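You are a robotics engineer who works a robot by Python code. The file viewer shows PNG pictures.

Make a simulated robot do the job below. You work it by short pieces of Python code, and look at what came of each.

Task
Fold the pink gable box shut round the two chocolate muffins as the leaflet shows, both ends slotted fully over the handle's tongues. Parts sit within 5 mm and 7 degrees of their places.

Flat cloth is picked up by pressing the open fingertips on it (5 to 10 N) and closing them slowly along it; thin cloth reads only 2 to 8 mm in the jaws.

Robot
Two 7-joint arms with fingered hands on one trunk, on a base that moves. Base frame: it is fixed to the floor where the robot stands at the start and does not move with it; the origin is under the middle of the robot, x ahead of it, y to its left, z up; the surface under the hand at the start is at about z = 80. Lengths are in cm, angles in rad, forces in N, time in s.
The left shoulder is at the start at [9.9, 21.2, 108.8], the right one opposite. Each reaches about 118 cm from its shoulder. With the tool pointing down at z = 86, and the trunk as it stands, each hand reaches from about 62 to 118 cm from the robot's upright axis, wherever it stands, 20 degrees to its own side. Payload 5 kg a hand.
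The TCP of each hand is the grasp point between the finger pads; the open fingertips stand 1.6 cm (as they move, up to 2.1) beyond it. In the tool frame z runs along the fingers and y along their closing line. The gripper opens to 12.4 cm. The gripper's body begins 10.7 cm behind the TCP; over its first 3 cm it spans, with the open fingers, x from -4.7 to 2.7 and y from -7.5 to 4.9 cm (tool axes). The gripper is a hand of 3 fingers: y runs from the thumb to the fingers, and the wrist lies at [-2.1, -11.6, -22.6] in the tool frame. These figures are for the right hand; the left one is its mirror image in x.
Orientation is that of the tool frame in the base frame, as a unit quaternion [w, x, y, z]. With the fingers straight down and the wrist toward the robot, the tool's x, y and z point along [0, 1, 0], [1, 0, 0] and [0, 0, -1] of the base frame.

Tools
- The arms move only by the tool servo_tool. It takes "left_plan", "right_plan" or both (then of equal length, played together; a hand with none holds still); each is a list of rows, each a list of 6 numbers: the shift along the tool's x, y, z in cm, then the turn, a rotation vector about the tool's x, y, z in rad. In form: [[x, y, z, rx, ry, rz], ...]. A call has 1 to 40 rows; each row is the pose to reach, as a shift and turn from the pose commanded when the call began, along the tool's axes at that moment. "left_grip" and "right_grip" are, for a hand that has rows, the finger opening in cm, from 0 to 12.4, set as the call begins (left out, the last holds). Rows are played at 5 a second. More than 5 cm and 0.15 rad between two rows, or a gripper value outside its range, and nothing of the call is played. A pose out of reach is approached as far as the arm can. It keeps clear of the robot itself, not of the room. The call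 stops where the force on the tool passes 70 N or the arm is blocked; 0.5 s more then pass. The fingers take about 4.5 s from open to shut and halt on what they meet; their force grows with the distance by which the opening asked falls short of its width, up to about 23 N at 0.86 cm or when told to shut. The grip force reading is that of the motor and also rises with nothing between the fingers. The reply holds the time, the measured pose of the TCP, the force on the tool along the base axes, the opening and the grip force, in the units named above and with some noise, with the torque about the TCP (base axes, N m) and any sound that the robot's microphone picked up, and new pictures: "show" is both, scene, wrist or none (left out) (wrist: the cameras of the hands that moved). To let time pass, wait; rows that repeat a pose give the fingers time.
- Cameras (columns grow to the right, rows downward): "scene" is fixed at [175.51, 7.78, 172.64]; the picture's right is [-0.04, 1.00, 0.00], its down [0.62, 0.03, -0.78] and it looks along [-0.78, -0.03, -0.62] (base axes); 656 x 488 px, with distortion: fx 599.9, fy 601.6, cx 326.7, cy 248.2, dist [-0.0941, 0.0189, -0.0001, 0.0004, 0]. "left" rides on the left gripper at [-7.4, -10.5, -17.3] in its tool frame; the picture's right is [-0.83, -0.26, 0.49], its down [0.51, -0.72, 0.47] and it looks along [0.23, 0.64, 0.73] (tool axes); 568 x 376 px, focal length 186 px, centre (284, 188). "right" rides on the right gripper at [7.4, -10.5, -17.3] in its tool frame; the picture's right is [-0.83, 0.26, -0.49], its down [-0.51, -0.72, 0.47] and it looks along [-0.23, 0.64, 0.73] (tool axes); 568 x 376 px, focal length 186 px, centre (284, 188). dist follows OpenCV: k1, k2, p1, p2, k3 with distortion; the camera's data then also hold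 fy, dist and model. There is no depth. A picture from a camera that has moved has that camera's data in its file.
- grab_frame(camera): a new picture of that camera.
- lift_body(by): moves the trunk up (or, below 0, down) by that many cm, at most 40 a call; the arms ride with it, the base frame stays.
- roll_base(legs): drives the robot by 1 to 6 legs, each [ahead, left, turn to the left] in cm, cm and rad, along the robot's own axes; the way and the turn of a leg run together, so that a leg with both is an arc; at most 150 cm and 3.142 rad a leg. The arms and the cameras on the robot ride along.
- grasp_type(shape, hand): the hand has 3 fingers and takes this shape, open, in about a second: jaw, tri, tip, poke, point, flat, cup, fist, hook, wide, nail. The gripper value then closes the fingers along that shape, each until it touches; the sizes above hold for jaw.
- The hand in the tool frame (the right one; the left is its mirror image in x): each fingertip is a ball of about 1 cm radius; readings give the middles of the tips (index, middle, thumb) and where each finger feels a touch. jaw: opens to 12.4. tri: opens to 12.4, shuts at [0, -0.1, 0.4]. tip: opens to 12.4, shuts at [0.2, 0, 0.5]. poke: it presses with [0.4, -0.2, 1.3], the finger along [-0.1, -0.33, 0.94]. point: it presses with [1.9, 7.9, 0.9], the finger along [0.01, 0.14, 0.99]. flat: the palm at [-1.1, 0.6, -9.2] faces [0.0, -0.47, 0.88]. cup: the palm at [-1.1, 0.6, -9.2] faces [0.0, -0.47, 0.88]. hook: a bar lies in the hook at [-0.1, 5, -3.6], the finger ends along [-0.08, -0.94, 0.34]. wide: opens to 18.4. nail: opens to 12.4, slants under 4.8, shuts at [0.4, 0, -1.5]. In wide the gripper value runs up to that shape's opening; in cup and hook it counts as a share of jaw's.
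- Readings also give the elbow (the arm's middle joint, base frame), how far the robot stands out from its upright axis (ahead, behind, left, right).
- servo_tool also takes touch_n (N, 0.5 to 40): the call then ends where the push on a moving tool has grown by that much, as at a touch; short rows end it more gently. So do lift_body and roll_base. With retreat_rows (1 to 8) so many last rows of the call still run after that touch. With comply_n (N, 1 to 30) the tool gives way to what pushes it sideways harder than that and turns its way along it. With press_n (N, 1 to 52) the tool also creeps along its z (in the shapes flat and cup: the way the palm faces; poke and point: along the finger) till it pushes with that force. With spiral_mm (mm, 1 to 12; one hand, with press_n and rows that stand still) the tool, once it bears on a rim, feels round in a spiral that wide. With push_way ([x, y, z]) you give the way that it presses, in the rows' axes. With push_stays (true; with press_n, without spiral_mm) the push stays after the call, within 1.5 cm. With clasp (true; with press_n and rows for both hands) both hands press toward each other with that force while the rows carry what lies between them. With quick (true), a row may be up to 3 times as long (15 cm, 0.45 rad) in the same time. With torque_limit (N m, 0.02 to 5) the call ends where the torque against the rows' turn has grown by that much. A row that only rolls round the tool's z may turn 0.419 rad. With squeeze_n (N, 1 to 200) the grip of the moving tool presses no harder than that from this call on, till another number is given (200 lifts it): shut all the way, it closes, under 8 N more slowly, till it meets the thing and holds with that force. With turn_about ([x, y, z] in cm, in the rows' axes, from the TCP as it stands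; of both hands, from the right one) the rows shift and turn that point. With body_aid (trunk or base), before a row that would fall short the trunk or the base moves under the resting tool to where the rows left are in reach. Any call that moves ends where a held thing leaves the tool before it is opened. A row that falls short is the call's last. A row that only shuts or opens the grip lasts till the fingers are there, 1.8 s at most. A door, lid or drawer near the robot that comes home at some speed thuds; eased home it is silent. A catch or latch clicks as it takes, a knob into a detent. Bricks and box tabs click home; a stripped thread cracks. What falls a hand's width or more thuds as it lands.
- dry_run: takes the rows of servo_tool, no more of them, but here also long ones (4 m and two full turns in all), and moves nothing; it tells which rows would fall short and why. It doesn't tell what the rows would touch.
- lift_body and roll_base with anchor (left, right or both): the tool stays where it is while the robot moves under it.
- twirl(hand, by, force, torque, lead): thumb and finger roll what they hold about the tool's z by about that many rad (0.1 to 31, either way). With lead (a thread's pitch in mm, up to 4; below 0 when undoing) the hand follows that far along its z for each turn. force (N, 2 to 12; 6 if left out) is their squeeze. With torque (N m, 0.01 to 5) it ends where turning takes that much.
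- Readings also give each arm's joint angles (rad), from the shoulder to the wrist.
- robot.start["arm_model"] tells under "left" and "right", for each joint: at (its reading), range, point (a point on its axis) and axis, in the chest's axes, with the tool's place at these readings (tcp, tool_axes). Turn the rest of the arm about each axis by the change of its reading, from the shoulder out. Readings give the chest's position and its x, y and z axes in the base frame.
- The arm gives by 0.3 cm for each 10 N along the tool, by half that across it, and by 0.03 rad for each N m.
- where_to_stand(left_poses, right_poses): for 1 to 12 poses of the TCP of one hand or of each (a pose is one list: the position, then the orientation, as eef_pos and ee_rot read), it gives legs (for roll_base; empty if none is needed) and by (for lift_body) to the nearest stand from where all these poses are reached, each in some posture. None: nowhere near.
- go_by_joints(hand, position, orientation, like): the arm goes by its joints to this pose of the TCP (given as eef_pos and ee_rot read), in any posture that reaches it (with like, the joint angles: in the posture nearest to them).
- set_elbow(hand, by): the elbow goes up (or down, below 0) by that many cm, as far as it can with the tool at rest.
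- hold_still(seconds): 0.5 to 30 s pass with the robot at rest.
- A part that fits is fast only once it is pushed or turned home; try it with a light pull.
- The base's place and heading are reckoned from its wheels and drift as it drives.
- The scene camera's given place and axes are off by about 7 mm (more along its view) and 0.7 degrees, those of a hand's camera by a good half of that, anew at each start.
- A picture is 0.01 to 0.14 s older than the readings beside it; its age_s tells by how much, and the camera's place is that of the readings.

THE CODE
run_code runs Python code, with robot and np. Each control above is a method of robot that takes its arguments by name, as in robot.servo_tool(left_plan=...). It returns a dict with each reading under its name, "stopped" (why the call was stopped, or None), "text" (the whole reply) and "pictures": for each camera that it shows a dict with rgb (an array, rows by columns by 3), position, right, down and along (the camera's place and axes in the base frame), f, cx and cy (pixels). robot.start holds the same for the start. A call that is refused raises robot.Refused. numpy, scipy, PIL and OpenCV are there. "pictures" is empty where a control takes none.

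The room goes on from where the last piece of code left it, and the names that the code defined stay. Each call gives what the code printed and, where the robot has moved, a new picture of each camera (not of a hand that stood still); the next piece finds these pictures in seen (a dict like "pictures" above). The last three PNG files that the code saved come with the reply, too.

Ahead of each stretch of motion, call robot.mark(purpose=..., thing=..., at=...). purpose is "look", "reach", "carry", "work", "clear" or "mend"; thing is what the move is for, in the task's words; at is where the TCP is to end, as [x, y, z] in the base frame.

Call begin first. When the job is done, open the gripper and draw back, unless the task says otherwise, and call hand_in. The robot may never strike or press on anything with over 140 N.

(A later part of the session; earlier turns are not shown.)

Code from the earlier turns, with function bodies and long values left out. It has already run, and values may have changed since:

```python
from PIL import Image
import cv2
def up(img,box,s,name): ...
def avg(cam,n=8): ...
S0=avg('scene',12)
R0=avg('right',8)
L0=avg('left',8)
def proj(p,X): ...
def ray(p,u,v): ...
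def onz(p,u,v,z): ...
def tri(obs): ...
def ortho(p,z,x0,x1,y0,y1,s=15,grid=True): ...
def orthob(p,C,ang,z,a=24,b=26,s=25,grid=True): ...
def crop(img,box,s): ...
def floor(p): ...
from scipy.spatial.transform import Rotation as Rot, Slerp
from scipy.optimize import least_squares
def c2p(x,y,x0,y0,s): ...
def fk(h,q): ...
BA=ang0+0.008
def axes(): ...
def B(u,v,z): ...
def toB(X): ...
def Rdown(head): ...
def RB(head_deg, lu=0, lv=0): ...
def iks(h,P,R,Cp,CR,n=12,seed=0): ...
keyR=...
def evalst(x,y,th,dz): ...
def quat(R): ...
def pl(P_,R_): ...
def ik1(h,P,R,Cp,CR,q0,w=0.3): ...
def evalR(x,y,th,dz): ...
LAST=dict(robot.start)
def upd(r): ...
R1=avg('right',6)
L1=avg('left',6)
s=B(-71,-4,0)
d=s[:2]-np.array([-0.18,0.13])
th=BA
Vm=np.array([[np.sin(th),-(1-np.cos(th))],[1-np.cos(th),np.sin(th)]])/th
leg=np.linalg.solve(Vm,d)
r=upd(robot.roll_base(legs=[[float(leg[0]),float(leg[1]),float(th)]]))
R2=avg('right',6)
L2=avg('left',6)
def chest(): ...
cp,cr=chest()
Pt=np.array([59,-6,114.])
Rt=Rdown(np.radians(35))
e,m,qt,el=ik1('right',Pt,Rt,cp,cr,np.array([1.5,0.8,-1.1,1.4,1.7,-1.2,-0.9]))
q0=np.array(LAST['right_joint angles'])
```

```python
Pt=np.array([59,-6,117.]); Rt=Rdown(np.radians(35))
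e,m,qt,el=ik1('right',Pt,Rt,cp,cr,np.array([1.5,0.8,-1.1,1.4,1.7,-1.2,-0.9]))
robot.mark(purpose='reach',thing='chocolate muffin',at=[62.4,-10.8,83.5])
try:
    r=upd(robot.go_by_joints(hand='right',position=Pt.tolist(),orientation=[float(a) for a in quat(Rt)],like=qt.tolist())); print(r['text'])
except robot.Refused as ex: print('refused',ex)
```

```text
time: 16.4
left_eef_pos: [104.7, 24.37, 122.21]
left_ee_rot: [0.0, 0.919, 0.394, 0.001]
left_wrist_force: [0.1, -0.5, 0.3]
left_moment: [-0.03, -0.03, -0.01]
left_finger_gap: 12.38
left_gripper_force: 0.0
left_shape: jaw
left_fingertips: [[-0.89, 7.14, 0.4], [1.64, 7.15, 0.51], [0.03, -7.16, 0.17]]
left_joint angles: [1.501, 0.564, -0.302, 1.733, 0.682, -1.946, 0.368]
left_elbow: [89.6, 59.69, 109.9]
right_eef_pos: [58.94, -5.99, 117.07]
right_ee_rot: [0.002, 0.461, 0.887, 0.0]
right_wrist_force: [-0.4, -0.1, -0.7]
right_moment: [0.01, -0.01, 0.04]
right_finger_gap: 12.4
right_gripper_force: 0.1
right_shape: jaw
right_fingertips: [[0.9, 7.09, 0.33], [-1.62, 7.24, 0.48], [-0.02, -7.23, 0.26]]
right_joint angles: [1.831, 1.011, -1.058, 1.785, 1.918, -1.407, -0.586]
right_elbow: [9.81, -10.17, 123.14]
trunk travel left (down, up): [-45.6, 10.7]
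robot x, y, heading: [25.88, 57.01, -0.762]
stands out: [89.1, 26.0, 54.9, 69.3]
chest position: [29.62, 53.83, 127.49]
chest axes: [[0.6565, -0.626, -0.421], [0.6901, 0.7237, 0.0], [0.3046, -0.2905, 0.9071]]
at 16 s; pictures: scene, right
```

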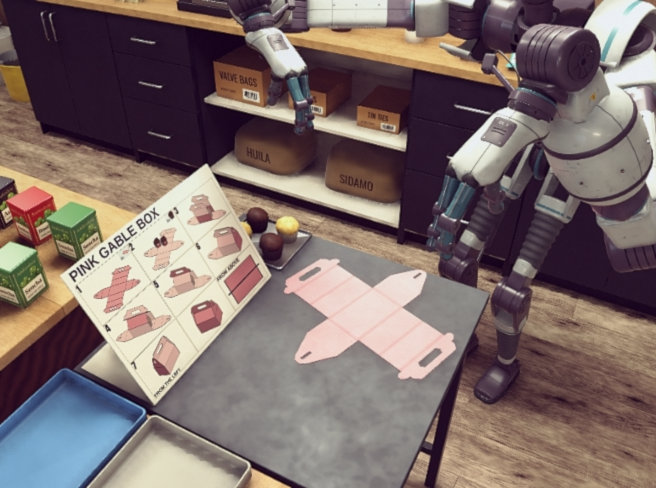

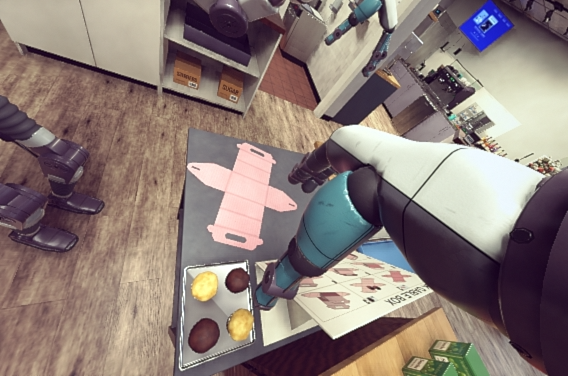

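```python
R3=avg('right',6)
def meas(h):
    q=LAST[h+'_ee_rot']; return np.array(LAST[h+'_eef_pos'],float),Rot.from_quat([q[1],q[2],q[3],q[0]]).as_matrix()
CMD={'left':meas('left'),'right':(Pt.copy(),Rt.copy())}
from scipy.interpolate import PchipInterpolator
def path(h,way,step=3.0,astep=0.11,n=None,ease=True,start=None):
    p0,R0_=start or CMD[h]
    Ps=np.array([p0]+[w[0] for w in way]); Rs=Rot.from_matrix([R0_]+[w[1] for w in way])
    d=[max(np.linalg.norm(Ps[i+1]-Ps[i])/step,(Rs[i].inv()*Rs[i+1]).magnitude()/astep,1e-3) for i in range(len(way))]
    T=np.r_[0,np.cumsum(d)]
    if n is None: n=max(2,int(np.ceil(T[-1]*(1.15 if ease else 1))))
    s=np.arange(1,n+1)/n
    if ease: s=0.4*s+0.6*(0.5-0.5*np.cos(np.pi*s))
    t=np.clip(s*T[-1],0,T[-1])
    pp=PchipInterpolator(T,Ps)(t); rr=Slerp(T,Rs)(t).as_matrix()
    return list(zip(pp,rr))
def rows(h,poses):
    p0,R0_=CMD[h]
    return [[float(a) for a in np.r_[R0_.T@(p-p0),Rot.from_matrix(R0_.T@R).as_rotvec()]] for p,R in poses]
def brief(r,hs):
    print('t',r['time'],'stopped',r['stopped'])
    for h in hs:
        p,R=meas(h)
        print(' ',h,'B',np.round(toB(p),2),'pos',np.round(p,2),'err',np.round(p-CMD[h][0],2),round(Rot.from_matrix(R.T@CMD[h][1]).magnitude(),3),'F',r[h+'_wrist_force'],'gap',r[h+'_finger_gap'],'gf',r[h+'_gripper_force'],r[h+'_fingertips'])
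    known=('time','left_e','right_e','left_w','right_w','left_m','right_m','left_finger','right_finger','left_g','right_g','left_shape','right_shape','left_j','right_j','trunk','robot x','stands','chest')
    for l in r['text'].split('\n'):
        if not l.startswith(known): print('  >',l)
def play(left=None,right=None,**kw):
    a={}
    if left is not None: a['left_plan']=rows('left',left)
    if right is not None: a['right_plan']=rows('right',right)
    r=upd(robot.servo_tool(**a,**kw)); hs=[]
    for h,ps in (('left',left),('right',right)):
        if ps is not None: hs.append(h); CMD[h]=(ps[-1][0].copy(),ps[-1][1].copy())
    brief(r,hs)
    if r['stopped'] or 'press_n' in kw or 'comply_n' in kw:
        for h in hs: CMD[h]=meas(h)
    return r
def stay(h,n): return [CMD[h]]*n
r=play(right=path('right',[(np.array([61.5,-8.8,100.]),Rt),(np.array([62.4,-10.4,91.]),Rt)]),right_grip=7.8)
R4=avg('right',6)
Image.fromarray(np.hstack([ortho(R3,84.3,44,72,-28,2,25),ortho(R4,84.3,44,72,-28,2,25)])).save('o1.png')
```

```text
t 19.0 stopped None
  right B [  1.97 -29.11  10.92] pos [ 62.36 -10.43  90.92] err [-0.04 -0.03 -0.08] 0.003 F [0.7, 0.0, -0.2] gap 7.83 gf 0.1 [[0.78, 4.89, 0.49], [-1.5, 4.9, 0.46], [0.01, -4.97, 0.34]]
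  > right joints allow a turn about the tool's z of: [3.316, -2.443]
at 19 s; pictures: scene, right, o1.png
```

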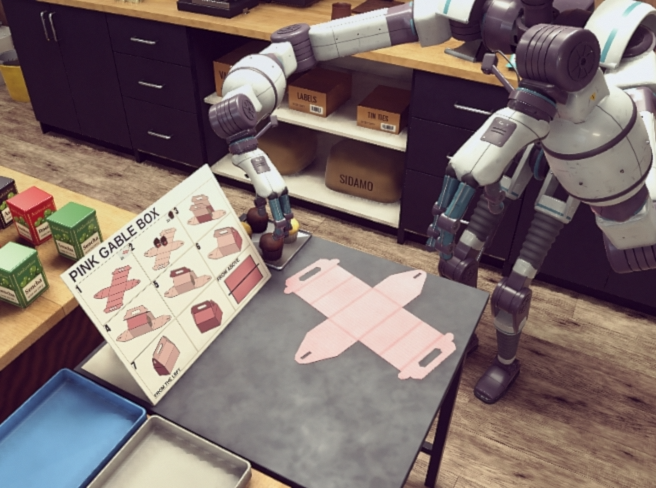

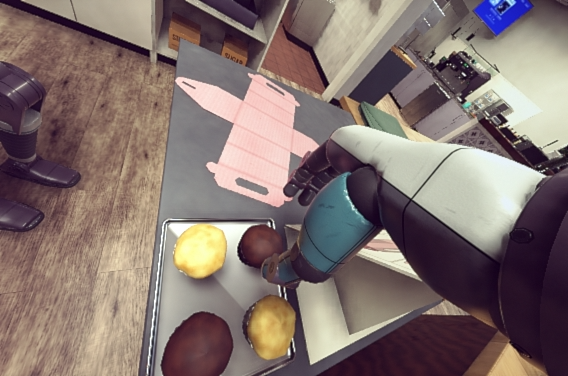

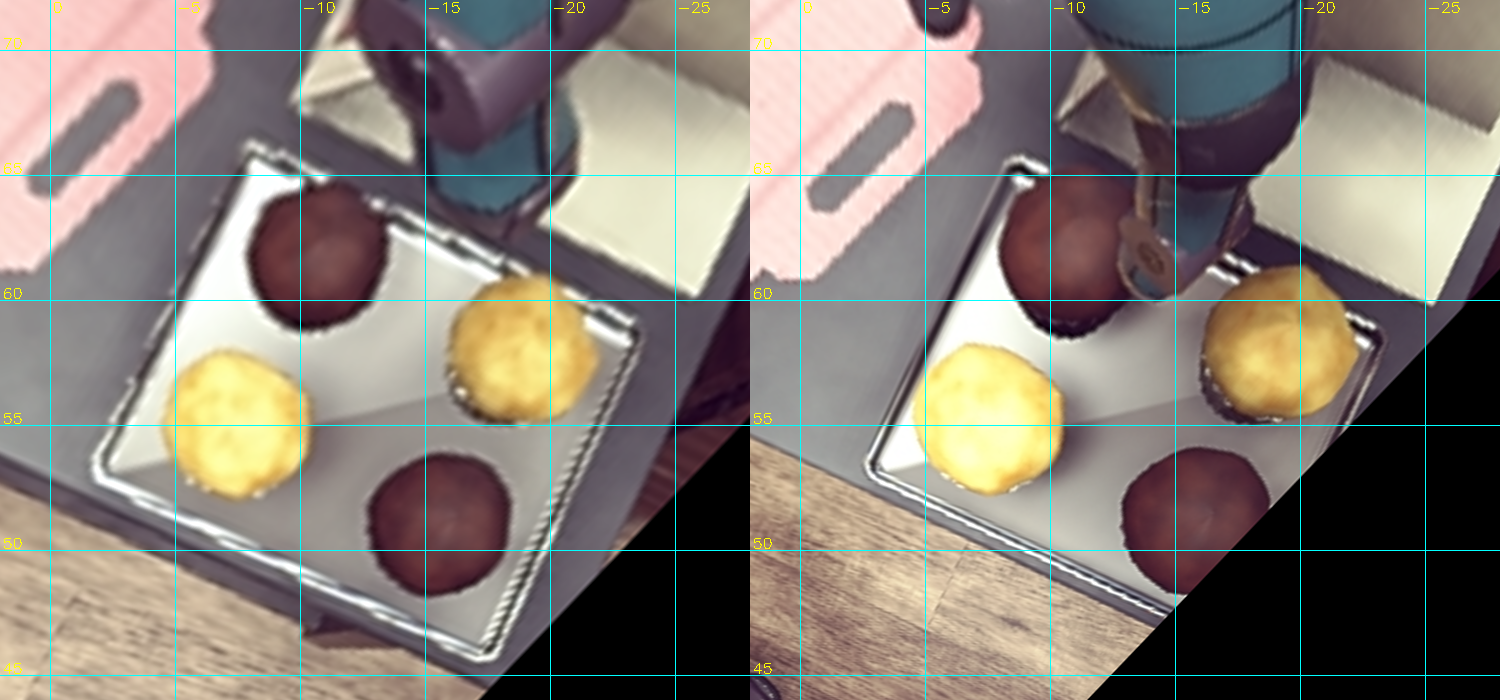

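```python
from scipy.ndimage import map_coordinates, gaussian_filter
# straight edges of the flat blank: (a, b, outward normal), one quadrant
def edges(g):
    Lh,Wh,Hv,Eu,h0,h1=g
    E=[((Lh,5.2),(Lh,15.5),(1,0)),((7.8,Wh),(12.8,Wh),(0,1)),((0.3,Hv),(5.0,Hv),(0,1)),((Eu,0.1),(Eu,0.4),(1,0)),
       ((0.3,h0),(2.2,h0),(0,1)),((0.3,h1),(2.2,h1),(0,-1))]
    P_=[];N=[]
    for a,b,n in E:
        k={0:10,1:6,2:6,3:2,4:3,5:3}[E.index((a,b,n))]
        for t in np.linspace(0,1,k):
            q=np.array(a)*(1-t)+np.array(b)*t
            for su in(1,-1):
                for sv in(1,-1): P_.append(q*[su,sv]);N.append(np.array(n)*[su,sv])
    return np.array(P_),np.array(N,float)
G0=np.array([7.0,4.5,20.35,20.15,17.15,18.9])
def w3(P_,pose):
    x,y,z,a=pose; c,s=np.cos(a),np.sin(a)
    return np.stack([x+c*P_[:,0]-s*P_[:,1],y+s*P_[:,0]+c*P_[:,1],np.full(len(P_),z)],1)
def corr(p,c):
    M=np.stack([p['right'],p['down'],p['along']],1); q=dict(p)
    q['position']=p['position']+M@c[:3]; M2=M@Rot.from_rotvec(c[3:6]).as_matrix()
    q['right'],q['down'],q['along']=M2.T; return q
def findedges(p,pose,g=G0,rng=4,sel=None):
    P_,N=edges(g); a=proj(p,w3(P_,pose)); T=np.stack([-N[:,1],N[:,0]],1)
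    tt=proj(p,w3(P_+0.1*T,pose))-a; nn=np.stack([-tt[:,1],tt[:,0]],1); nn/=np.linalg.norm(nn,axis=1)[:,None]
    sg=np.sign(((proj(p,w3(P_+0.1*N,pose))-a)*nn).sum(1)); nn*=sg[:,None]
    im=p['rgb'].astype(float); H_,W_=im.shape[:2]; out=[]; ts=np.arange(-rng-2,rng+2.01,0.1)
    for i in range(len(P_)):
        if sel is not None and not sel(P_[i]): continue
        q=a[i]+ts[:,None]*nn[i]
        if q.min()<1 or q[:,0].max()>W_-2 or q[:,1].max()>H_-2: continue
        pr=np.stack([map_coordinates(im[...,c],[q[:,1],q[:,0]],order=1) for c in range(3)],1)
        gr=-np.gradient(gaussian_filter(pr[:,0],5)); j=20+np.argmax(gr[20:-20])
        ins,outs=pr[j-18],pr[j+18]
        if ins[0]>190 and ins[0]-ins[1]>8 and ins[0]-outs[0]>60 and outs[1]>62 and abs(outs[0]-outs[1])<22:
            out.append((i,q[j]+0.5,nn[i]))
    return out
def fitpose(p,pose,g=G0,sel=None,rngs=(5,3,2)):
    pose=np.array(pose,float)
    for rng in rngs:
        o=findedges(p,pose,g,rng,sel); I=[k[0] for k in o];Q=np.array([k[1] for k in o]);Nn=np.array([k[2] for k in o]); P_=edges(g)[0][I]
        s=least_squares(lambda x:((proj(p,w3(P_,[x[0],x[1],pose[2],x[2]]))-Q)*Nn).sum(1),pose[[0,1,3]],loss='soft_l1',f_scale=0.5)
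        pose[[0,1,3]]=s.x
    return pose,(I,Q,Nn),np.median(abs(s.fun))
VIEWS=[]
for nm,p,cam,ep in [('S0',S0,2,0),('R0',R0,0,0),('L0',L0,1,0),('R1',R1,0,0),('L1',L1,1,0),('R2',R2,0,1),('L2',L2,1,1),('R3',R3,0,1),('R4',R4,0,1)]:
    pose,o,res=fitpose(p,[80.8,12,80.1,BA]); print(nm,np.round(pose,3),len(o[0]),round(res,2)); VIEWS.append((p,cam,ep,o))
def bundle(VIEWS,zprior=(80.15,0.5),nep=2):
    def f(x):
        cs=x[:18].reshape(3,6); g=x[18:24]; z=x[24]; bias=x[25:28]; ps=x[28:].reshape(-1,3); r=[]
        for p,cam,ep,(I,Q,Nn) in VIEWS:
            r.append((((proj(corr(p,cs[cam]),w3(edges(g)[0][I],[ps[ep,0],ps[ep,1],z,ps[ep,2]]))-Q)*Nn).sum(1)+bias[cam])/0.8)
        sig=np.array([[.25]*3+[.005]*3]*2+[[.5]*3+[.008]*3])
        return np.r_[np.concatenate(r),(cs/sig).ravel(),(z-zprior[0])/zprior[1],bias/0.3]
    x0=np.r_[np.zeros(18),G0,80.1,0,0,0,[80.8,12,BA]*nep]
    s=least_squares(f,x0,loss='soft_l1'); x=s.x; sd=np.sqrt(np.diag(np.linalg.inv(s.jac.T@s.jac)))
    print('cams',np.round(x[:18].reshape(3,6),4),'\ng',np.round(x[18:24],2),'z',round(x[24],2),round(sd[24],2),'bias',np.round(x[25:28],2),'\nposes',np.round(x[28:],3),np.round(sd[28:],3),'res',np.median(abs(s.fun))*.8)
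    return x
X=bundle(VIEWS); CAL=dict(right=X[:6],left=X[6:12],scene=X[12:18])
Image.fromarray(np.hstack([ortho(corr(R3,CAL['right']),84.3,44,72,-28,2,25),ortho(corr(R4,CAL['right']),84.3,44,72,-28,2,25)])).save('o1.png')
```

```text
S0 [81.19  12.323 80.1   -0.761] 116 0.1
R0 [81.334 12.17  80.1   -0.756] 115 0.55
L0 [80.348 11.568 80.1   -0.751] 91 0.25
R1 [81.047 12.137 80.1   -0.755] 115 0.35
L1 [80.38  11.444 80.1   -0.75 ] 116 0.22
R2 [80.925 11.824 80.1   -0.762] 116 0.4
L2 [79.866 11.716 80.1   -0.759] 78 0.1
R3 [80.674 11.985 80.1   -0.763] 113 0.29
R4 [80.981 12.043 80.1   -0.767] 96 0.6
cams [[-0.3554  0.3137  0.0348  0.0025  0.0043 -0.0033]
 [-0.0397 -0.5641 -0.0854 -0.0007 -0.0068  0.0061]
 [-0.2436 -0.2033  0.3085  0.0016 -0.0037 -0.0073]] 
g [ 6.95  4.42 20.21 20.11 17.01 18.84] z 80.36 0.23 bias [0.3  0.22 0.17] 
poses [80.779 11.682 -0.752 80.415 11.68  -0.761] [0.134 0.105 0.004 0.07  0.109 0.004] res 0.1501527168727168
at 19 s; pictures: o1.png
```

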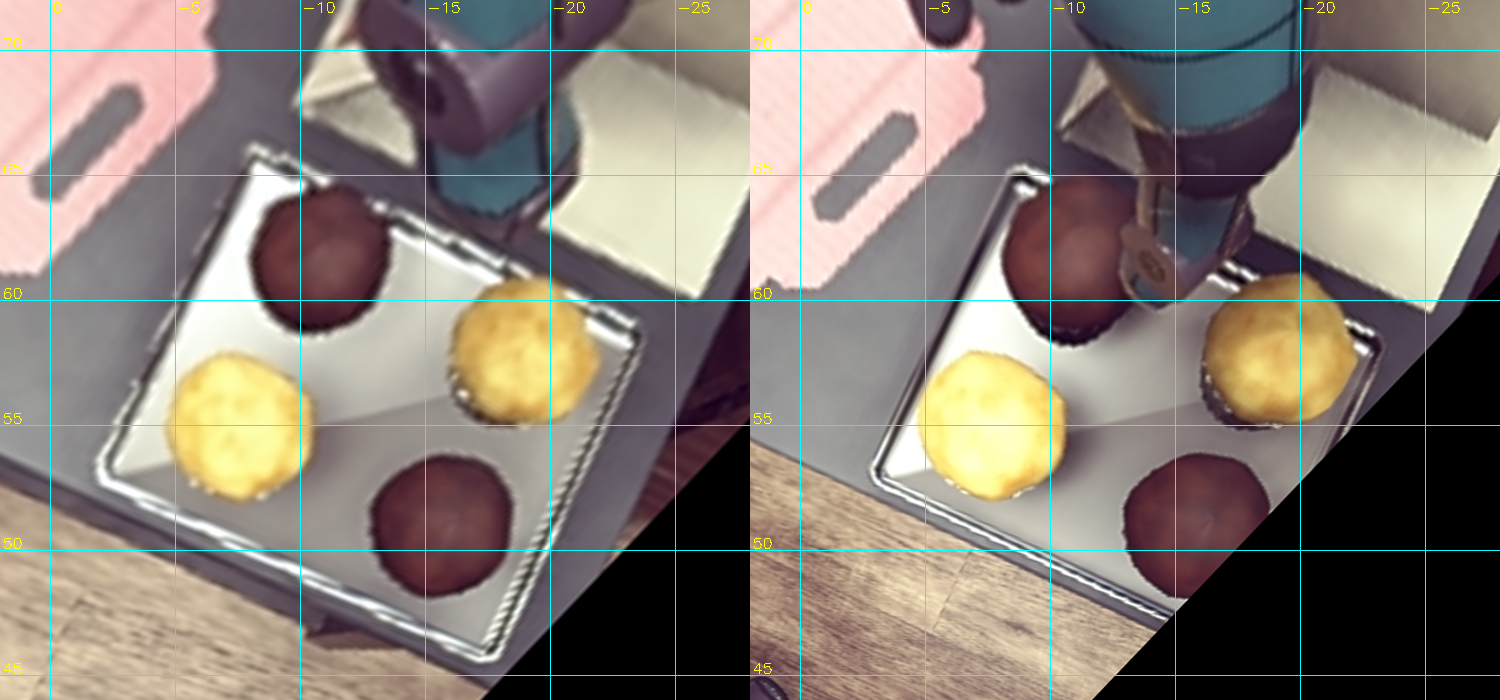

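```python
def cal(p,cam):
    q=corr(p,CAL[cam]); q['cx']=q['cx']-0.5; q['cy']=q['cy']-0.5
    if cam=='scene':
        a=X[28:31];b=X[31:34]; Rz=Rot.from_rotvec([0,0,b[2]-a[2]]).as_matrix()
        q['position']=Rz@(q['position']-[a[0],a[1],0])+[b[0],b[1],0]
        for k in('right','down','along'): q[k]=Rz@q[k]
    return q
BC=np.array([X[31],X[32],80.2]); BA=X[33]
M1=np.array([61.8,-10.85,83.6])+0.18*Rt[:,0]
r=play(right=path('right',[(np.r_[M1[:2],87.5],Rt),(M1,Rt)],step=1.5))
r=play(right=stay('right',5),right_grip=0,squeeze_n=4)
print(r['text'])
```

```text
t 20.6 stopped None
  right B [  1.92 -29.07   3.42] pos [ 61.76 -10.7   83.62] err [0.06 0.   0.02] 0.002 F [1.8, 0.3, -0.8] gap 7.83 gf 0.1 [[0.78, 4.89, 0.49], [-1.5, 4.9, 0.46], [0.01, -4.97, 0.34]]
  > right joints allow a turn about the tool's z of: [3.491, -2.443]
t 23.4 stopped None
  right B [  1.9  -29.08   3.45] pos [ 61.74 -10.69  83.65] err [0.04 0.01 0.05] 0.002 F [-0.2, -0.5, 0.8] gap 4.36 gf 4.0 [[0.8, 3.13, 0.51], [-1.5, 3.04, 0.45], [0.02, -3.52, 0.41]]
  > right_touch: [[0.72, 2.37, 0.4], [-1.11, 2.15, 0.3], [0.03, -2.58, 0.17]]
  > right joints allow a turn about the tool's z of: [3.491, -2.443]
time: 23.4
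left_eef_pos: [104.71, 24.37, 122.21]
left_ee_rot: [0.0, 0.919, 0.394, 0.001]
left_wrist_force: [0.3, 0.3, -0.3]
left_mean force: [0.1, 0.11, 0.02]
left_moment: [-0.02, -0.02, -0.02]
left_finger_gap: 12.38
left_gripper_force: 0.0
left_shape: jaw
left_fingertips: [[-0.89, 7.14, 0.4], [1.64, 7.15, 0.51], [0.03, -7.16, 0.17]]
left_joint angles: [1.506, 0.564, -0.302, 1.733, 0.684, -1.948, 0.368]
left_elbow: [89.69, 59.98, 109.82]
right_eef_pos: [61.74, -10.69, 83.65]
right_ee_rot: [0.0, 0.462, 0.887, -0.001]
right_wrist_force: [-0.2, -0.5, 0.8]
right_mean force: [0.08, -0.14, -0.13]
right_moment: [0.0, 0.04, 0.01]
right_finger_gap: 4.36
right_gripper_force: 4.0
right_shape: jaw
right_fingertips: [[0.8, 3.13, 0.51], [-1.5, 3.04, 0.45], [0.02, -3.52, 0.41]]
right_touch: [[0.72, 2.37, 0.4], [-1.11, 2.15, 0.3], [0.03, -2.58, 0.17]]
right_joint angles: [1.449, 0.929, -1.189, 1.559, 1.759, -1.063, -0.948]
right_elbow: [11.03, -8.04, 110.78]
right joints allow a turn about the tool's z of: [3.491, -2.443]
trunk travel left (down, up): [-45.6, 10.7]
robot x, y, heading: [25.88, 57.01, -0.762]
stands out: [89.1, 26.0, 54.9, 66.5]
chest position: [29.58, 53.77, 127.23]
chest axes: [[0.6557, -0.6252, -0.4234], [0.6901, 0.7237, 0.0], [0.3064, -0.2922, 0.906]]
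at 23 s; pictures: scene, right
```

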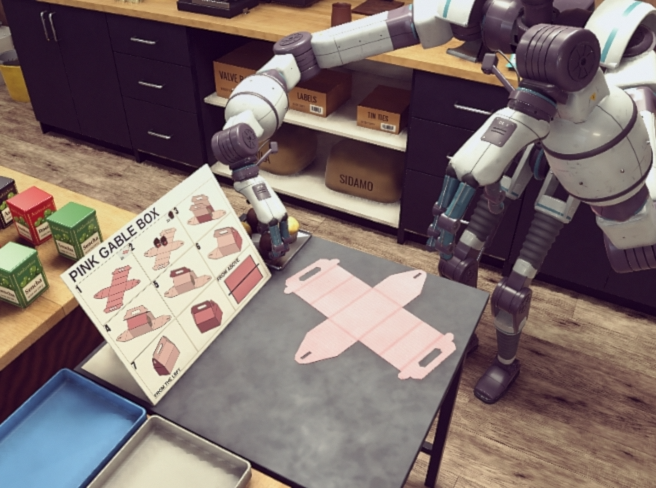

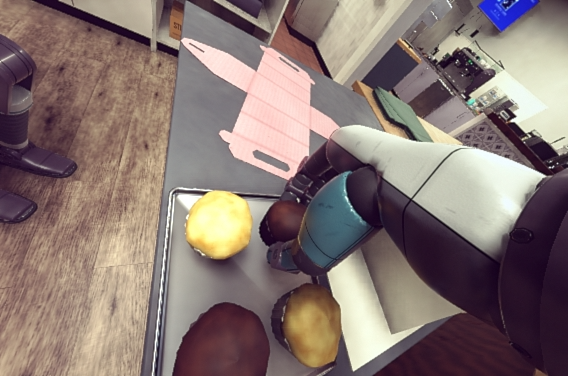

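```python
R5=avg('right',6)
Rp=RB(90); T1=B(3.45,0.08,3.35)
robot.mark(purpose='carry',thing='chocolate muffin',at=T1.tolist())
r=play(right=path('right',[(M1+[0,0,2.5],Rt),(M1+[0.5,2,8],Rt),(B(2,-12,12),Rp),(T1+[0,0,5],Rp),(T1+[0,0,1.5],Rp)],step=2.6))
R6=avg('right',6)
for p in (R5,R6):
    pose,o,res=fitpose(corr(p,CAL['right']),[BC[0],BC[1],80.35,BA],X[18:24]); print(np.round(pose,3),len(o[0]),round(res,2)); VIEWS.append((p,0,1,o))
X=bundle(VIEWS); CAL=dict(right=X[:6],left=X[6:12],scene=X[12:18])
```

```text
t 27.4 stopped None
  right B [3.51 0.11 4.82] pos [83.03  9.34 85.02] err [ 0.06 -0.02 -0.03] 0.007 F [-0.6, -0.5, -0.5] gap 3.96 gf 4.0 [[0.88, 3.1, 0.52], [-1.56, 2.8, 0.47], [-0.09, -3.31, 0.4]]
  > right_touch: [[0.61, 2.19, 0.4], [-1.19, 2.04, 0.4], [-0.05, -2.51, 0.17]]
  > right joints allow a turn about the tool's z of: [3.491, -2.443]
[80.233 11.693 80.35  -0.761] 90 0.3
[80.255 11.595 80.35  -0.761] 66 0.19
cams [[-1.973e-01  1.764e-01  5.540e-02  3.000e-04  3.100e-03 -3.400e-03]
 [ 2.730e-02 -6.663e-01 -7.430e-02 -6.000e-04 -6.600e-03  7.200e-03]
 [-3.766e-01 -2.277e-01  4.614e-01  1.600e-03 -3.100e-03 -7.000e-03]] 
g [ 6.95  4.41 20.18 20.1  16.99 18.8 ] z 80.44 0.2 bias [0.28 0.19 0.14] 
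poses [80.803 11.607 -0.753 80.4   11.632 -0.762] [0.052 0.05  0.002 0.041 0.042 0.002] res 0.16017702154792468
at 27 s; pictures: scene, right
```

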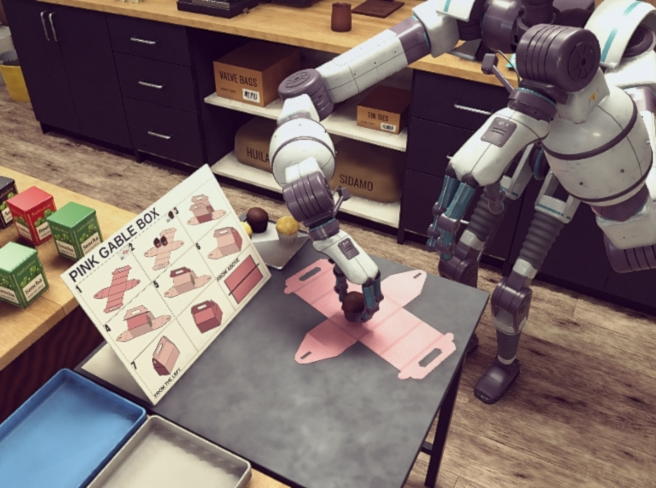

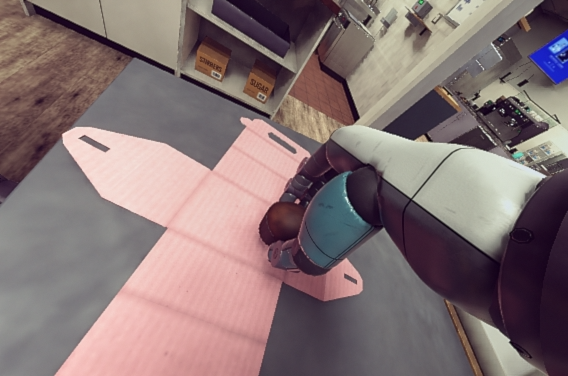

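```python
BC=np.array([80.36,11.63,80.2]); BA=-0.7615
r=play(right=path('right',[(B(3.4,0.1,3.1),Rp)],n=9,ease=False),touch_n=2.5)
```

```text
t 29.4 stopped None
  right B [3.52 0.06 3.09] pos [82.95  9.24 83.29] err [ 0.06 -0.12 -0.01] 0.007 F [0.7, -0.2, 1.0] gap 3.96 gf 4.2 [[0.88, 3.1, 0.52], [-1.56, 2.8, 0.47], [-0.09, -3.31, 0.4]]
  > right_touch: [[0.7, 2.41, 0.43], [-1.19, 2.01, 0.38], [-0.05, -2.41, 0.13]]
  > right joints allow a turn about the tool's z of: [3.491, -2.269]
at 29 s; pictures: scene, right
```

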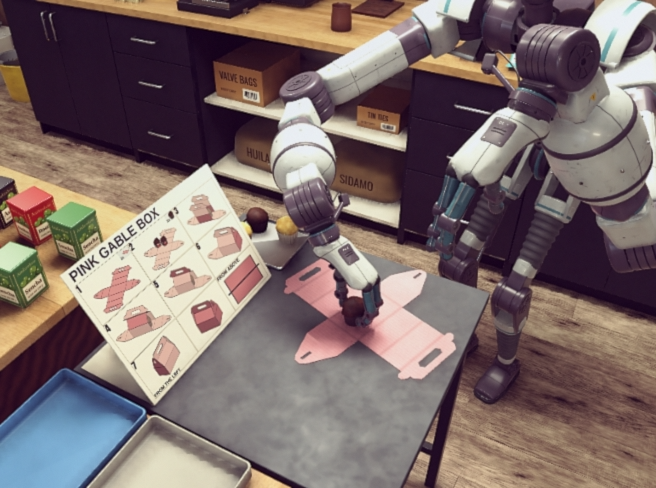

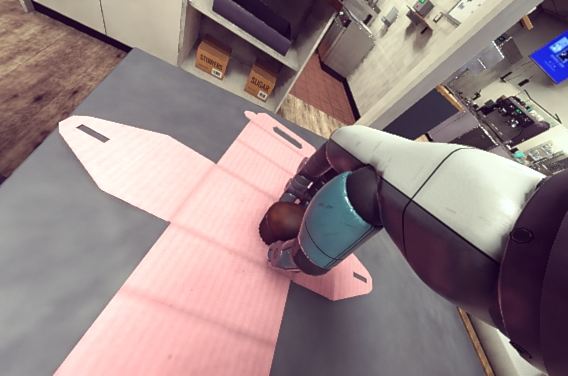

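```python
robot.mark(purpose='clear',thing='chocolate muffin',at=B(3.4,0.1,10).tolist())
r=play(right=stay('right',1),right_grip=7.8)
Rt2=Rdown(np.radians(28)); M2=np.array([51.05,-15.7,83.6])+0.1*Rt2[:,0]
robot.mark(purpose='reach',thing='second chocolate muffin',at=M2.tolist())
r=play(right=path('right',[(B(3.4,0.1,7.5),Rp),(B(1,-5,13),Rp),(np.r_[M2[:2]+[2,3],95],Rt2),(np.r_[M2[:2],90],Rt2)],step=3))
R7=avg('right',6); S1=avg('scene',6)
Image.fromarray(np.hstack([ortho(cal(R7,'right'),84.3,44,72,-28,2,25),orthob(cal(S1,'scene'),BC,BA,84.3,14,14,25)])).save('o1.png')
```

```text
t 31.1 stopped None
  right B [3.38 0.12 3.11] pos [82.89  9.38 83.31] err [0.   0.02 0.01] 0.007 F [-0.1, -0.4, 0.2] gap 7.81 gf 0.1 [[0.96, 4.91, 0.54], [-1.61, 4.87, 0.54], [0.05, -5.01, 0.41]]
  > right joints allow a turn about the tool's z of: [3.491, -2.269]
t 35.6 stopped None
  right B [ -2.56 -40.03   9.95] pos [ 50.89 -15.58  90.15] err [-0.11  0.03  0.15] 0.004 F [-0.1, 0.6, 0.5] gap 7.8 gf 0.0 [[0.96, 4.91, 0.54], [-1.61, 4.87, 0.54], [0.05, -5.01, 0.41]]
  > right joints allow a turn about the tool's z of: [3.316, -2.443]
at 36 s; pictures: scene, right, o1.png
```

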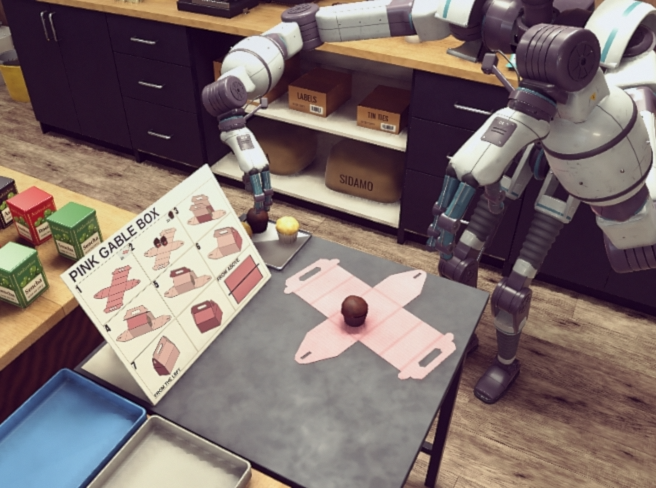

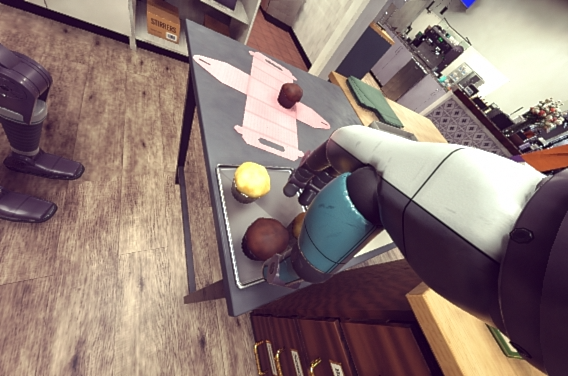

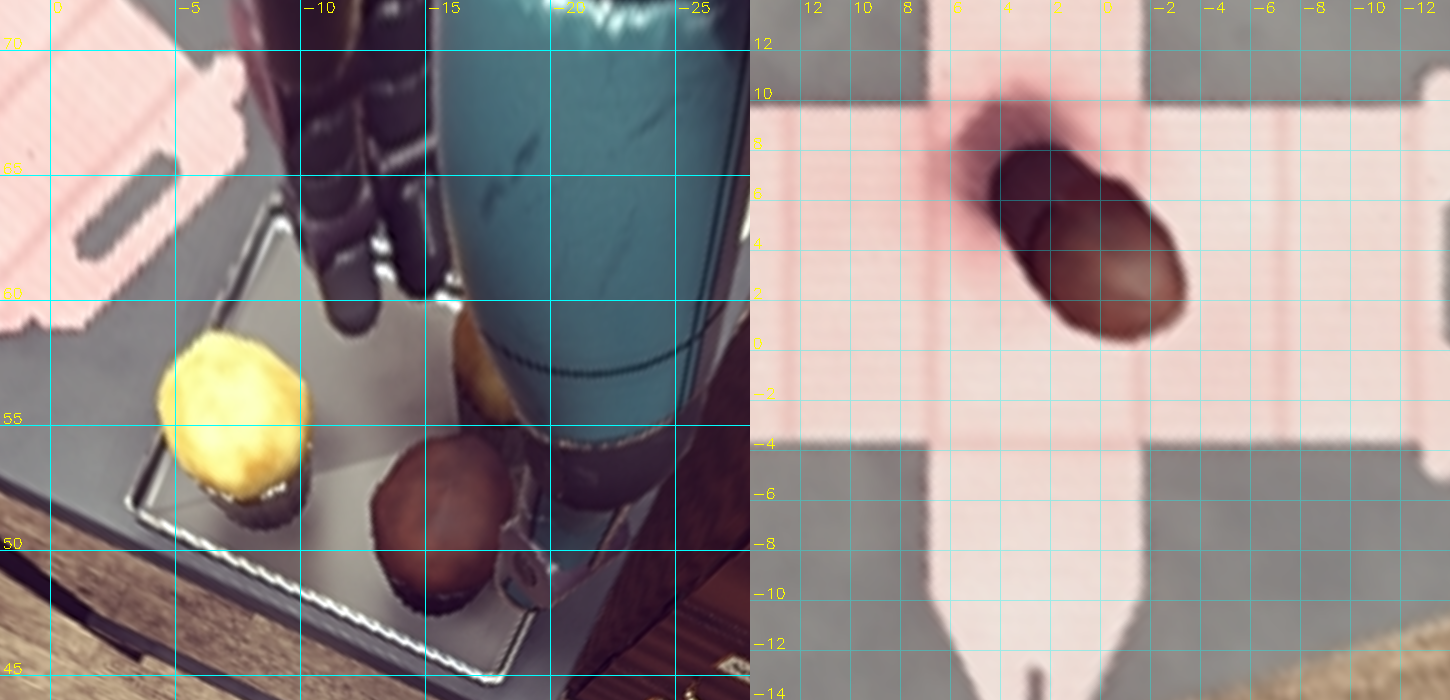

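```python
M2=np.array([51.15,-15.7,83.6])+0.1*Rt2[:,0]
r=play(right=path('right',[(M2,Rt2)],step=1.5))
r=play(right=stay('right',4),right_grip=0,squeeze_n=4)
assert 3.5<r['right_finger_gap']<6
T2=B(-3.45,0.15,3.15)
robot.mark(purpose='carry',thing='second chocolate muffin',at=T2.tolist())
r=play(right=path('right',[(M2+[0,0,3],Rt2),(M2+[0.8,0.5,9],Rt2),(B(-3.4,-15,13),Rp),(T2+[0,0,6],Rp),(T2+[0,0,1.3],Rp)],step=2.6))
R8=avg('right',6)
print(fitpose(corr(R8,CAL['right']),[BC[0],BC[1],80.35,BA],X[18:24])[0])
```

```text
t 37.1 stopped None
  right B [ -2.42 -40.03   3.53] pos [ 50.99 -15.67  83.73] err [-0.11 -0.06  0.13] 0.004 F [0.2, 0.3, -0.6] gap 7.8 gf 0.1 [[0.96, 4.91, 0.54], [-1.61, 4.87, 0.54], [0.05, -5.01, 0.41]]
  > right joints allow a turn about the tool's z of: [3.491, -2.443]
t 39.4 stopped None
  right B [ -2.29 -39.9    3.43] pos [ 51.17 -15.67  83.63] err [ 0.07 -0.06  0.03] 0.004 F [-0.1, -0.3, 0.3] gap 4.48 gf 4.3 [[0.91, 3.07, 0.52], [-1.55, 2.98, 0.52], [0.01, -3.61, 0.43]]
  > right_touch: [[0.8, 2.31, 0.29], [-1.18, 2.25, 0.29], [0.09, -2.8, 0.18]]
  > right joints allow a turn about the tool's z of: [3.491, -2.443]
t 44.7 stopped None
  right B [-3.36  0.    4.4 ] pos [77.93 13.95 84.6 ] err [-0.04 -0.17 -0.05] 0.007 F [-0.3, 1.2, -0.8] gap 4.22 gf 3.8 [[0.87, 2.89, 0.52], [-1.43, 2.76, 0.57], [0.03, -3.47, 0.34]]
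  > right_touch: [[0.77, 2.14, 0.43], [-1.14, 2.01, 0.24], [0.11, -2.57, 0.28]]
  > right joints allow a turn about the tool's z of: [3.142, -2.618]
[80.39526847 11.758466   80.35       -0.76089501]
at 45 s; pictures: scene, right
```

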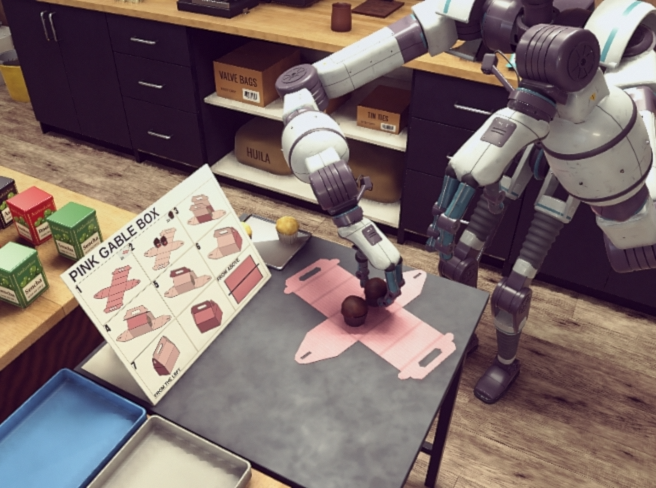

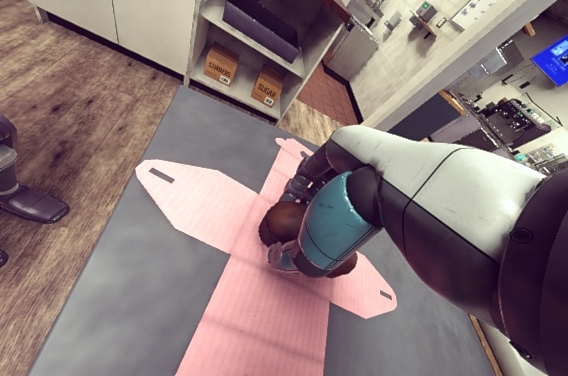

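```python
r=play(right=path('right',[(B(-3.5,0.3,3.1),Rp)],n=6,ease=False),touch_n=2.5)
robot.mark(purpose='clear',thing='second chocolate muffin',at=B(-3,-2,10).tolist())
r=play(right=stay('right',1),right_grip=7.8)
r=play(right=path('right',[(B(-3.5,0.3,7.5),Rp),(B(-3,-2,10.5),Rp)],step=2.5))
r=upd(robot.grasp_type(shape='nail',hand='right')); r=upd(robot.grasp_type(shape='nail',hand='left')); brief(r,['left','right'])
RL=RB(-90); RR=RB(90)
robot.mark(purpose='reach',thing='handle flaps of the pink gable box',at=B(0,-19.5,2).tolist())
pL=path('left',[(B(1,20.5,18),RL),(B(0,19.5,4),RL)],step=3.2,astep=0.115); n=len(pL)
pR=path('right',[(B(-0.7,-15,9),RR),(B(0,-19.5,4),RR)],n=n)
print(robot.dry_run(left_plan=rows('left',pL),right_plan=rows('right',pR))['text'])
r=play(left=pL,right=pR,left_grip=3.0,right_grip=3.0)
```

```text
t 46.2 stopped None
  right B [-3.49  0.3   3.28] pos [78.04 14.25 83.48] err [ 0.01 -0.01  0.18] 0.005 F [-0.6, -0.8, -0.2] gap 4.22 gf 4.2 [[0.87, 2.89, 0.52], [-1.43, 2.76, 0.57], [0.03, -3.47, 0.34]]
  > right_touch: [[0.85, 2.15, 0.34], [-1.19, 2.03, 0.33], [0.05, -2.56, 0.23]]
  > right joints allow a turn about the tool's z of: [3.142, -2.618]
t 47.7 stopped None
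  right B [-3.42  0.27  3.2 ] pos [78.07 14.19 83.4 ] err [ 0.04 -0.07  0.1 ] 0.005 F [0.2, 0.5, -0.2] gap 7.8 gf 0.0 [[0.9, 4.91, 0.57], [-1.57, 4.86, 0.47], [0.01, -5.07, 0.4]]
  > right joints allow a turn about the tool's z of: [3.142, -2.618]
t 49.1 stopped None
  right B [-2.91 -1.95 10.41] pos [76.91 12.23 90.61] err [ 0.1  -0.02 -0.09] 0.005 F [-0.1, 0.4, 0.5] gap 7.81 gf 0.1 [[0.9, 4.91, 0.57], [-1.57, 4.86, 0.47], [0.01, -5.02, 0.4]]
  > right joints allow a turn about the tool's z of: [3.142, -2.618]
t 51.3 stopped None
  left B [ 8.83 26.02 42.01] pos [104.71  24.37 122.21] err [0.01 0.   0.  ] 0.0 F [0.4, 0.1, 0.2] gap 11.62 gf 0.0 [[-0.02, 7.07, 0.3], [1.22, -0.35, -5.11], [0.03, -7.16, 0.17]]
  right B [-2.9  -1.95 10.43] pos [76.91 12.22 90.63] err [ 0.1  -0.03 -0.07] 0.003 F [0.6, -0.1, 0.3] gap 11.16 gf 0.1 [[-0.01, 7.11, 0.4], [-1.25, -0.4, -5.76], [0.05, -7.19, 0.22]]
every row is in reach
left fingertips at the last pose, as now bent (base frame): [[89.0, 20.6, 83.9], [95.1, 25.1, 89.7], [98.8, 30.9, 83.9]]
right fingertips at the last pose, as now bent (base frame): [[71.8, 2.7, 83.9], [67.6, -3.7, 89.9], [61.9, -7.7, 84.0]]
t 56.6 stopped None
  left B [ 0.12 19.62  3.9 ] pos [93.98 25.75 84.1 ] err [ 0.16  0.01 -0.1 ] 0.004 F [0.2, 0.0, -0.1] gap 3.02 gf 0.0 [[-0.39, 2.53, -1.47], [1.35, -0.35, -5.62], [-0.35, -2.56, -1.64]]
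  right B [ -0.05 -19.56   4.04] pos [66.83 -2.49 84.24] err [-0.07 -0.01  0.04] 0.005 F [-0.1, -0.6, 0.7] gap 3.03 gf 0.1 [[0.36, 2.5, -1.5], [-1.25, -0.4, -5.76], [0.31, -2.6, -1.68]]
  > left joints allow a turn about the tool's z of: [2.269, -3.491]
  > right joints allow a turn about the tool's z of: [3.491, -2.443]
at 57 s; pictures: scene, right, left
```

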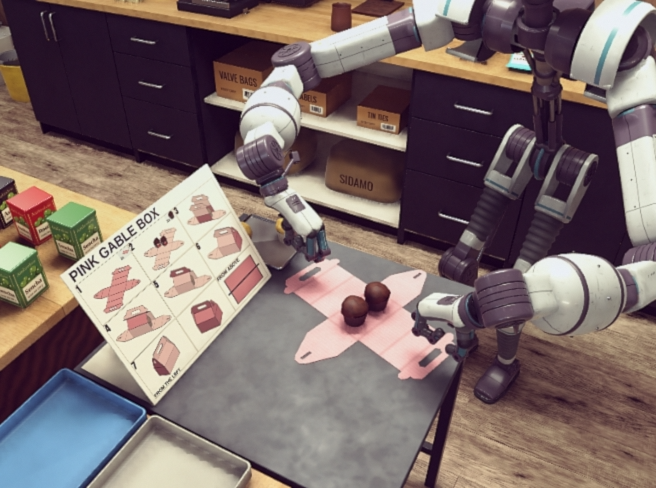

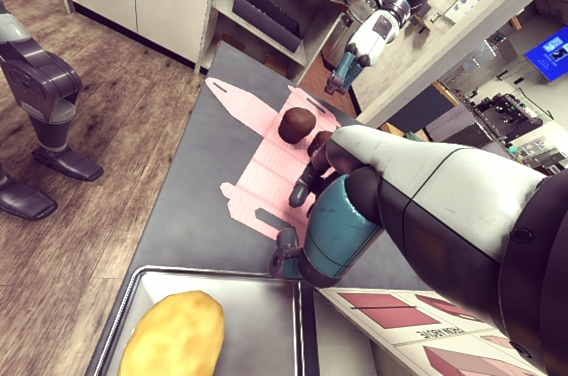

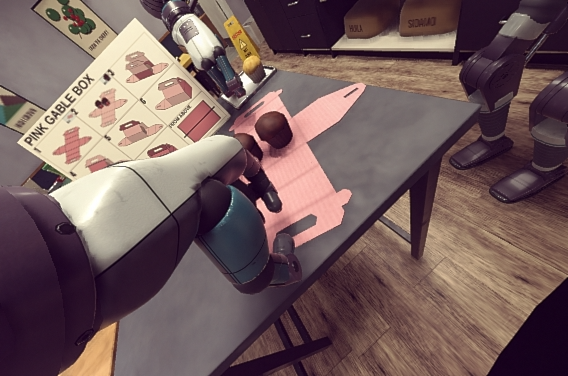

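```python
R9=avg('right',8); L9=avg('left',8); S9=avg('scene',10)
for p,c,nm in ((R8,0,'right'),(R9,0,'right'),(L9,1,'left')):
    pose,o,res=fitpose(corr(p,CAL[nm]),[BC[0],BC[1],80.4,BA],X[18:24]); print(np.round(pose,3),len(o[0]),round(res,2)); VIEWS.append((p,c,1,o))
X=bundle(VIEWS); CAL=dict(right=X[:6],left=X[6:12],scene=X[12:18])
def gam(a,g=0.6): return (255*(a/255.)**g).astype(np.uint8)
def tips(h):
    p,R=meas(h); return p+np.array(LAST[h+'_fingertips'])@R.T
def zoom(p,cam,box,s,pts=None,g=0.7,lines=None,rad=None):
    im=np.ascontiguousarray(gam(crop(p['rgb'],box,s),g)); q=cal(p,cam)
    f=lambda X_:((proj(q,X_)-np.array(box[:2])+0.5)*s)
    if pts is not None:
        for X_ in pts:
            c=f(X_); cv2.circle(im,(int(c[0]),int(c[1])),2,(0,255,0),-1)
            if rad: cv2.circle(im,(int(c[0]),int(c[1])),int(rad*q['f']/((X_-q['position'])@q['along'])*s),(0,255,0),1)
    if lines is not None:
        for L_ in lines: cv2.polylines(im,[f(np.array(L_)).astype(np.int32)],False,(0,255,255),1)
    return im
T_=np.vstack([tips('left'),tips('right')])
Image.fromarray(np.hstack([zoom(R9,'right',(245,165,335,290),8,T_,rad=1),zoom(L9,'left',(233,165,323,290),8,T_,rad=1)])).save('o1.png')
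Image.fromarray(np.hstack([zoom(S9,'scene',(270,200,350,300),10,T_),zoom(S9,'scene',(400,285,480,385),10,T_)])).save('o2.png')
Image.fromarray(np.hstack([zoom(R9,'right',(280,20,390,130),7,T_),zoom(L9,'left',(180,20,290,130),7,T_)])).save('o3.png')
```

```text
[80.376 11.749 80.4   -0.761] 53 0.25
[80.115 11.829 80.4   -0.761] 58 0.2
[80.149 11.88  80.4   -0.766] 51 0.32
cams [[-2.479e-01  2.937e-01  1.649e-01  3.000e-04  2.300e-03 -2.700e-03]
 [-6.800e-02 -3.210e-01 -1.475e-01  2.300e-03 -7.900e-03  3.500e-03]
 [-3.543e-01 -1.183e-01  1.622e-01  1.300e-03 -3.000e-03 -7.800e-03]] 
g [ 6.98  4.43 20.24 20.2  17.04 18.85] z 80.21 0.21 bias [0.24 0.22 0.12] 
poses [80.813 11.694 -0.752 80.426 11.665 -0.761] [0.03  0.029 0.001 0.026 0.028 0.001] res 0.17598114236926496
at 57 s; pictures: o1.png, o2.png, o3.png
```

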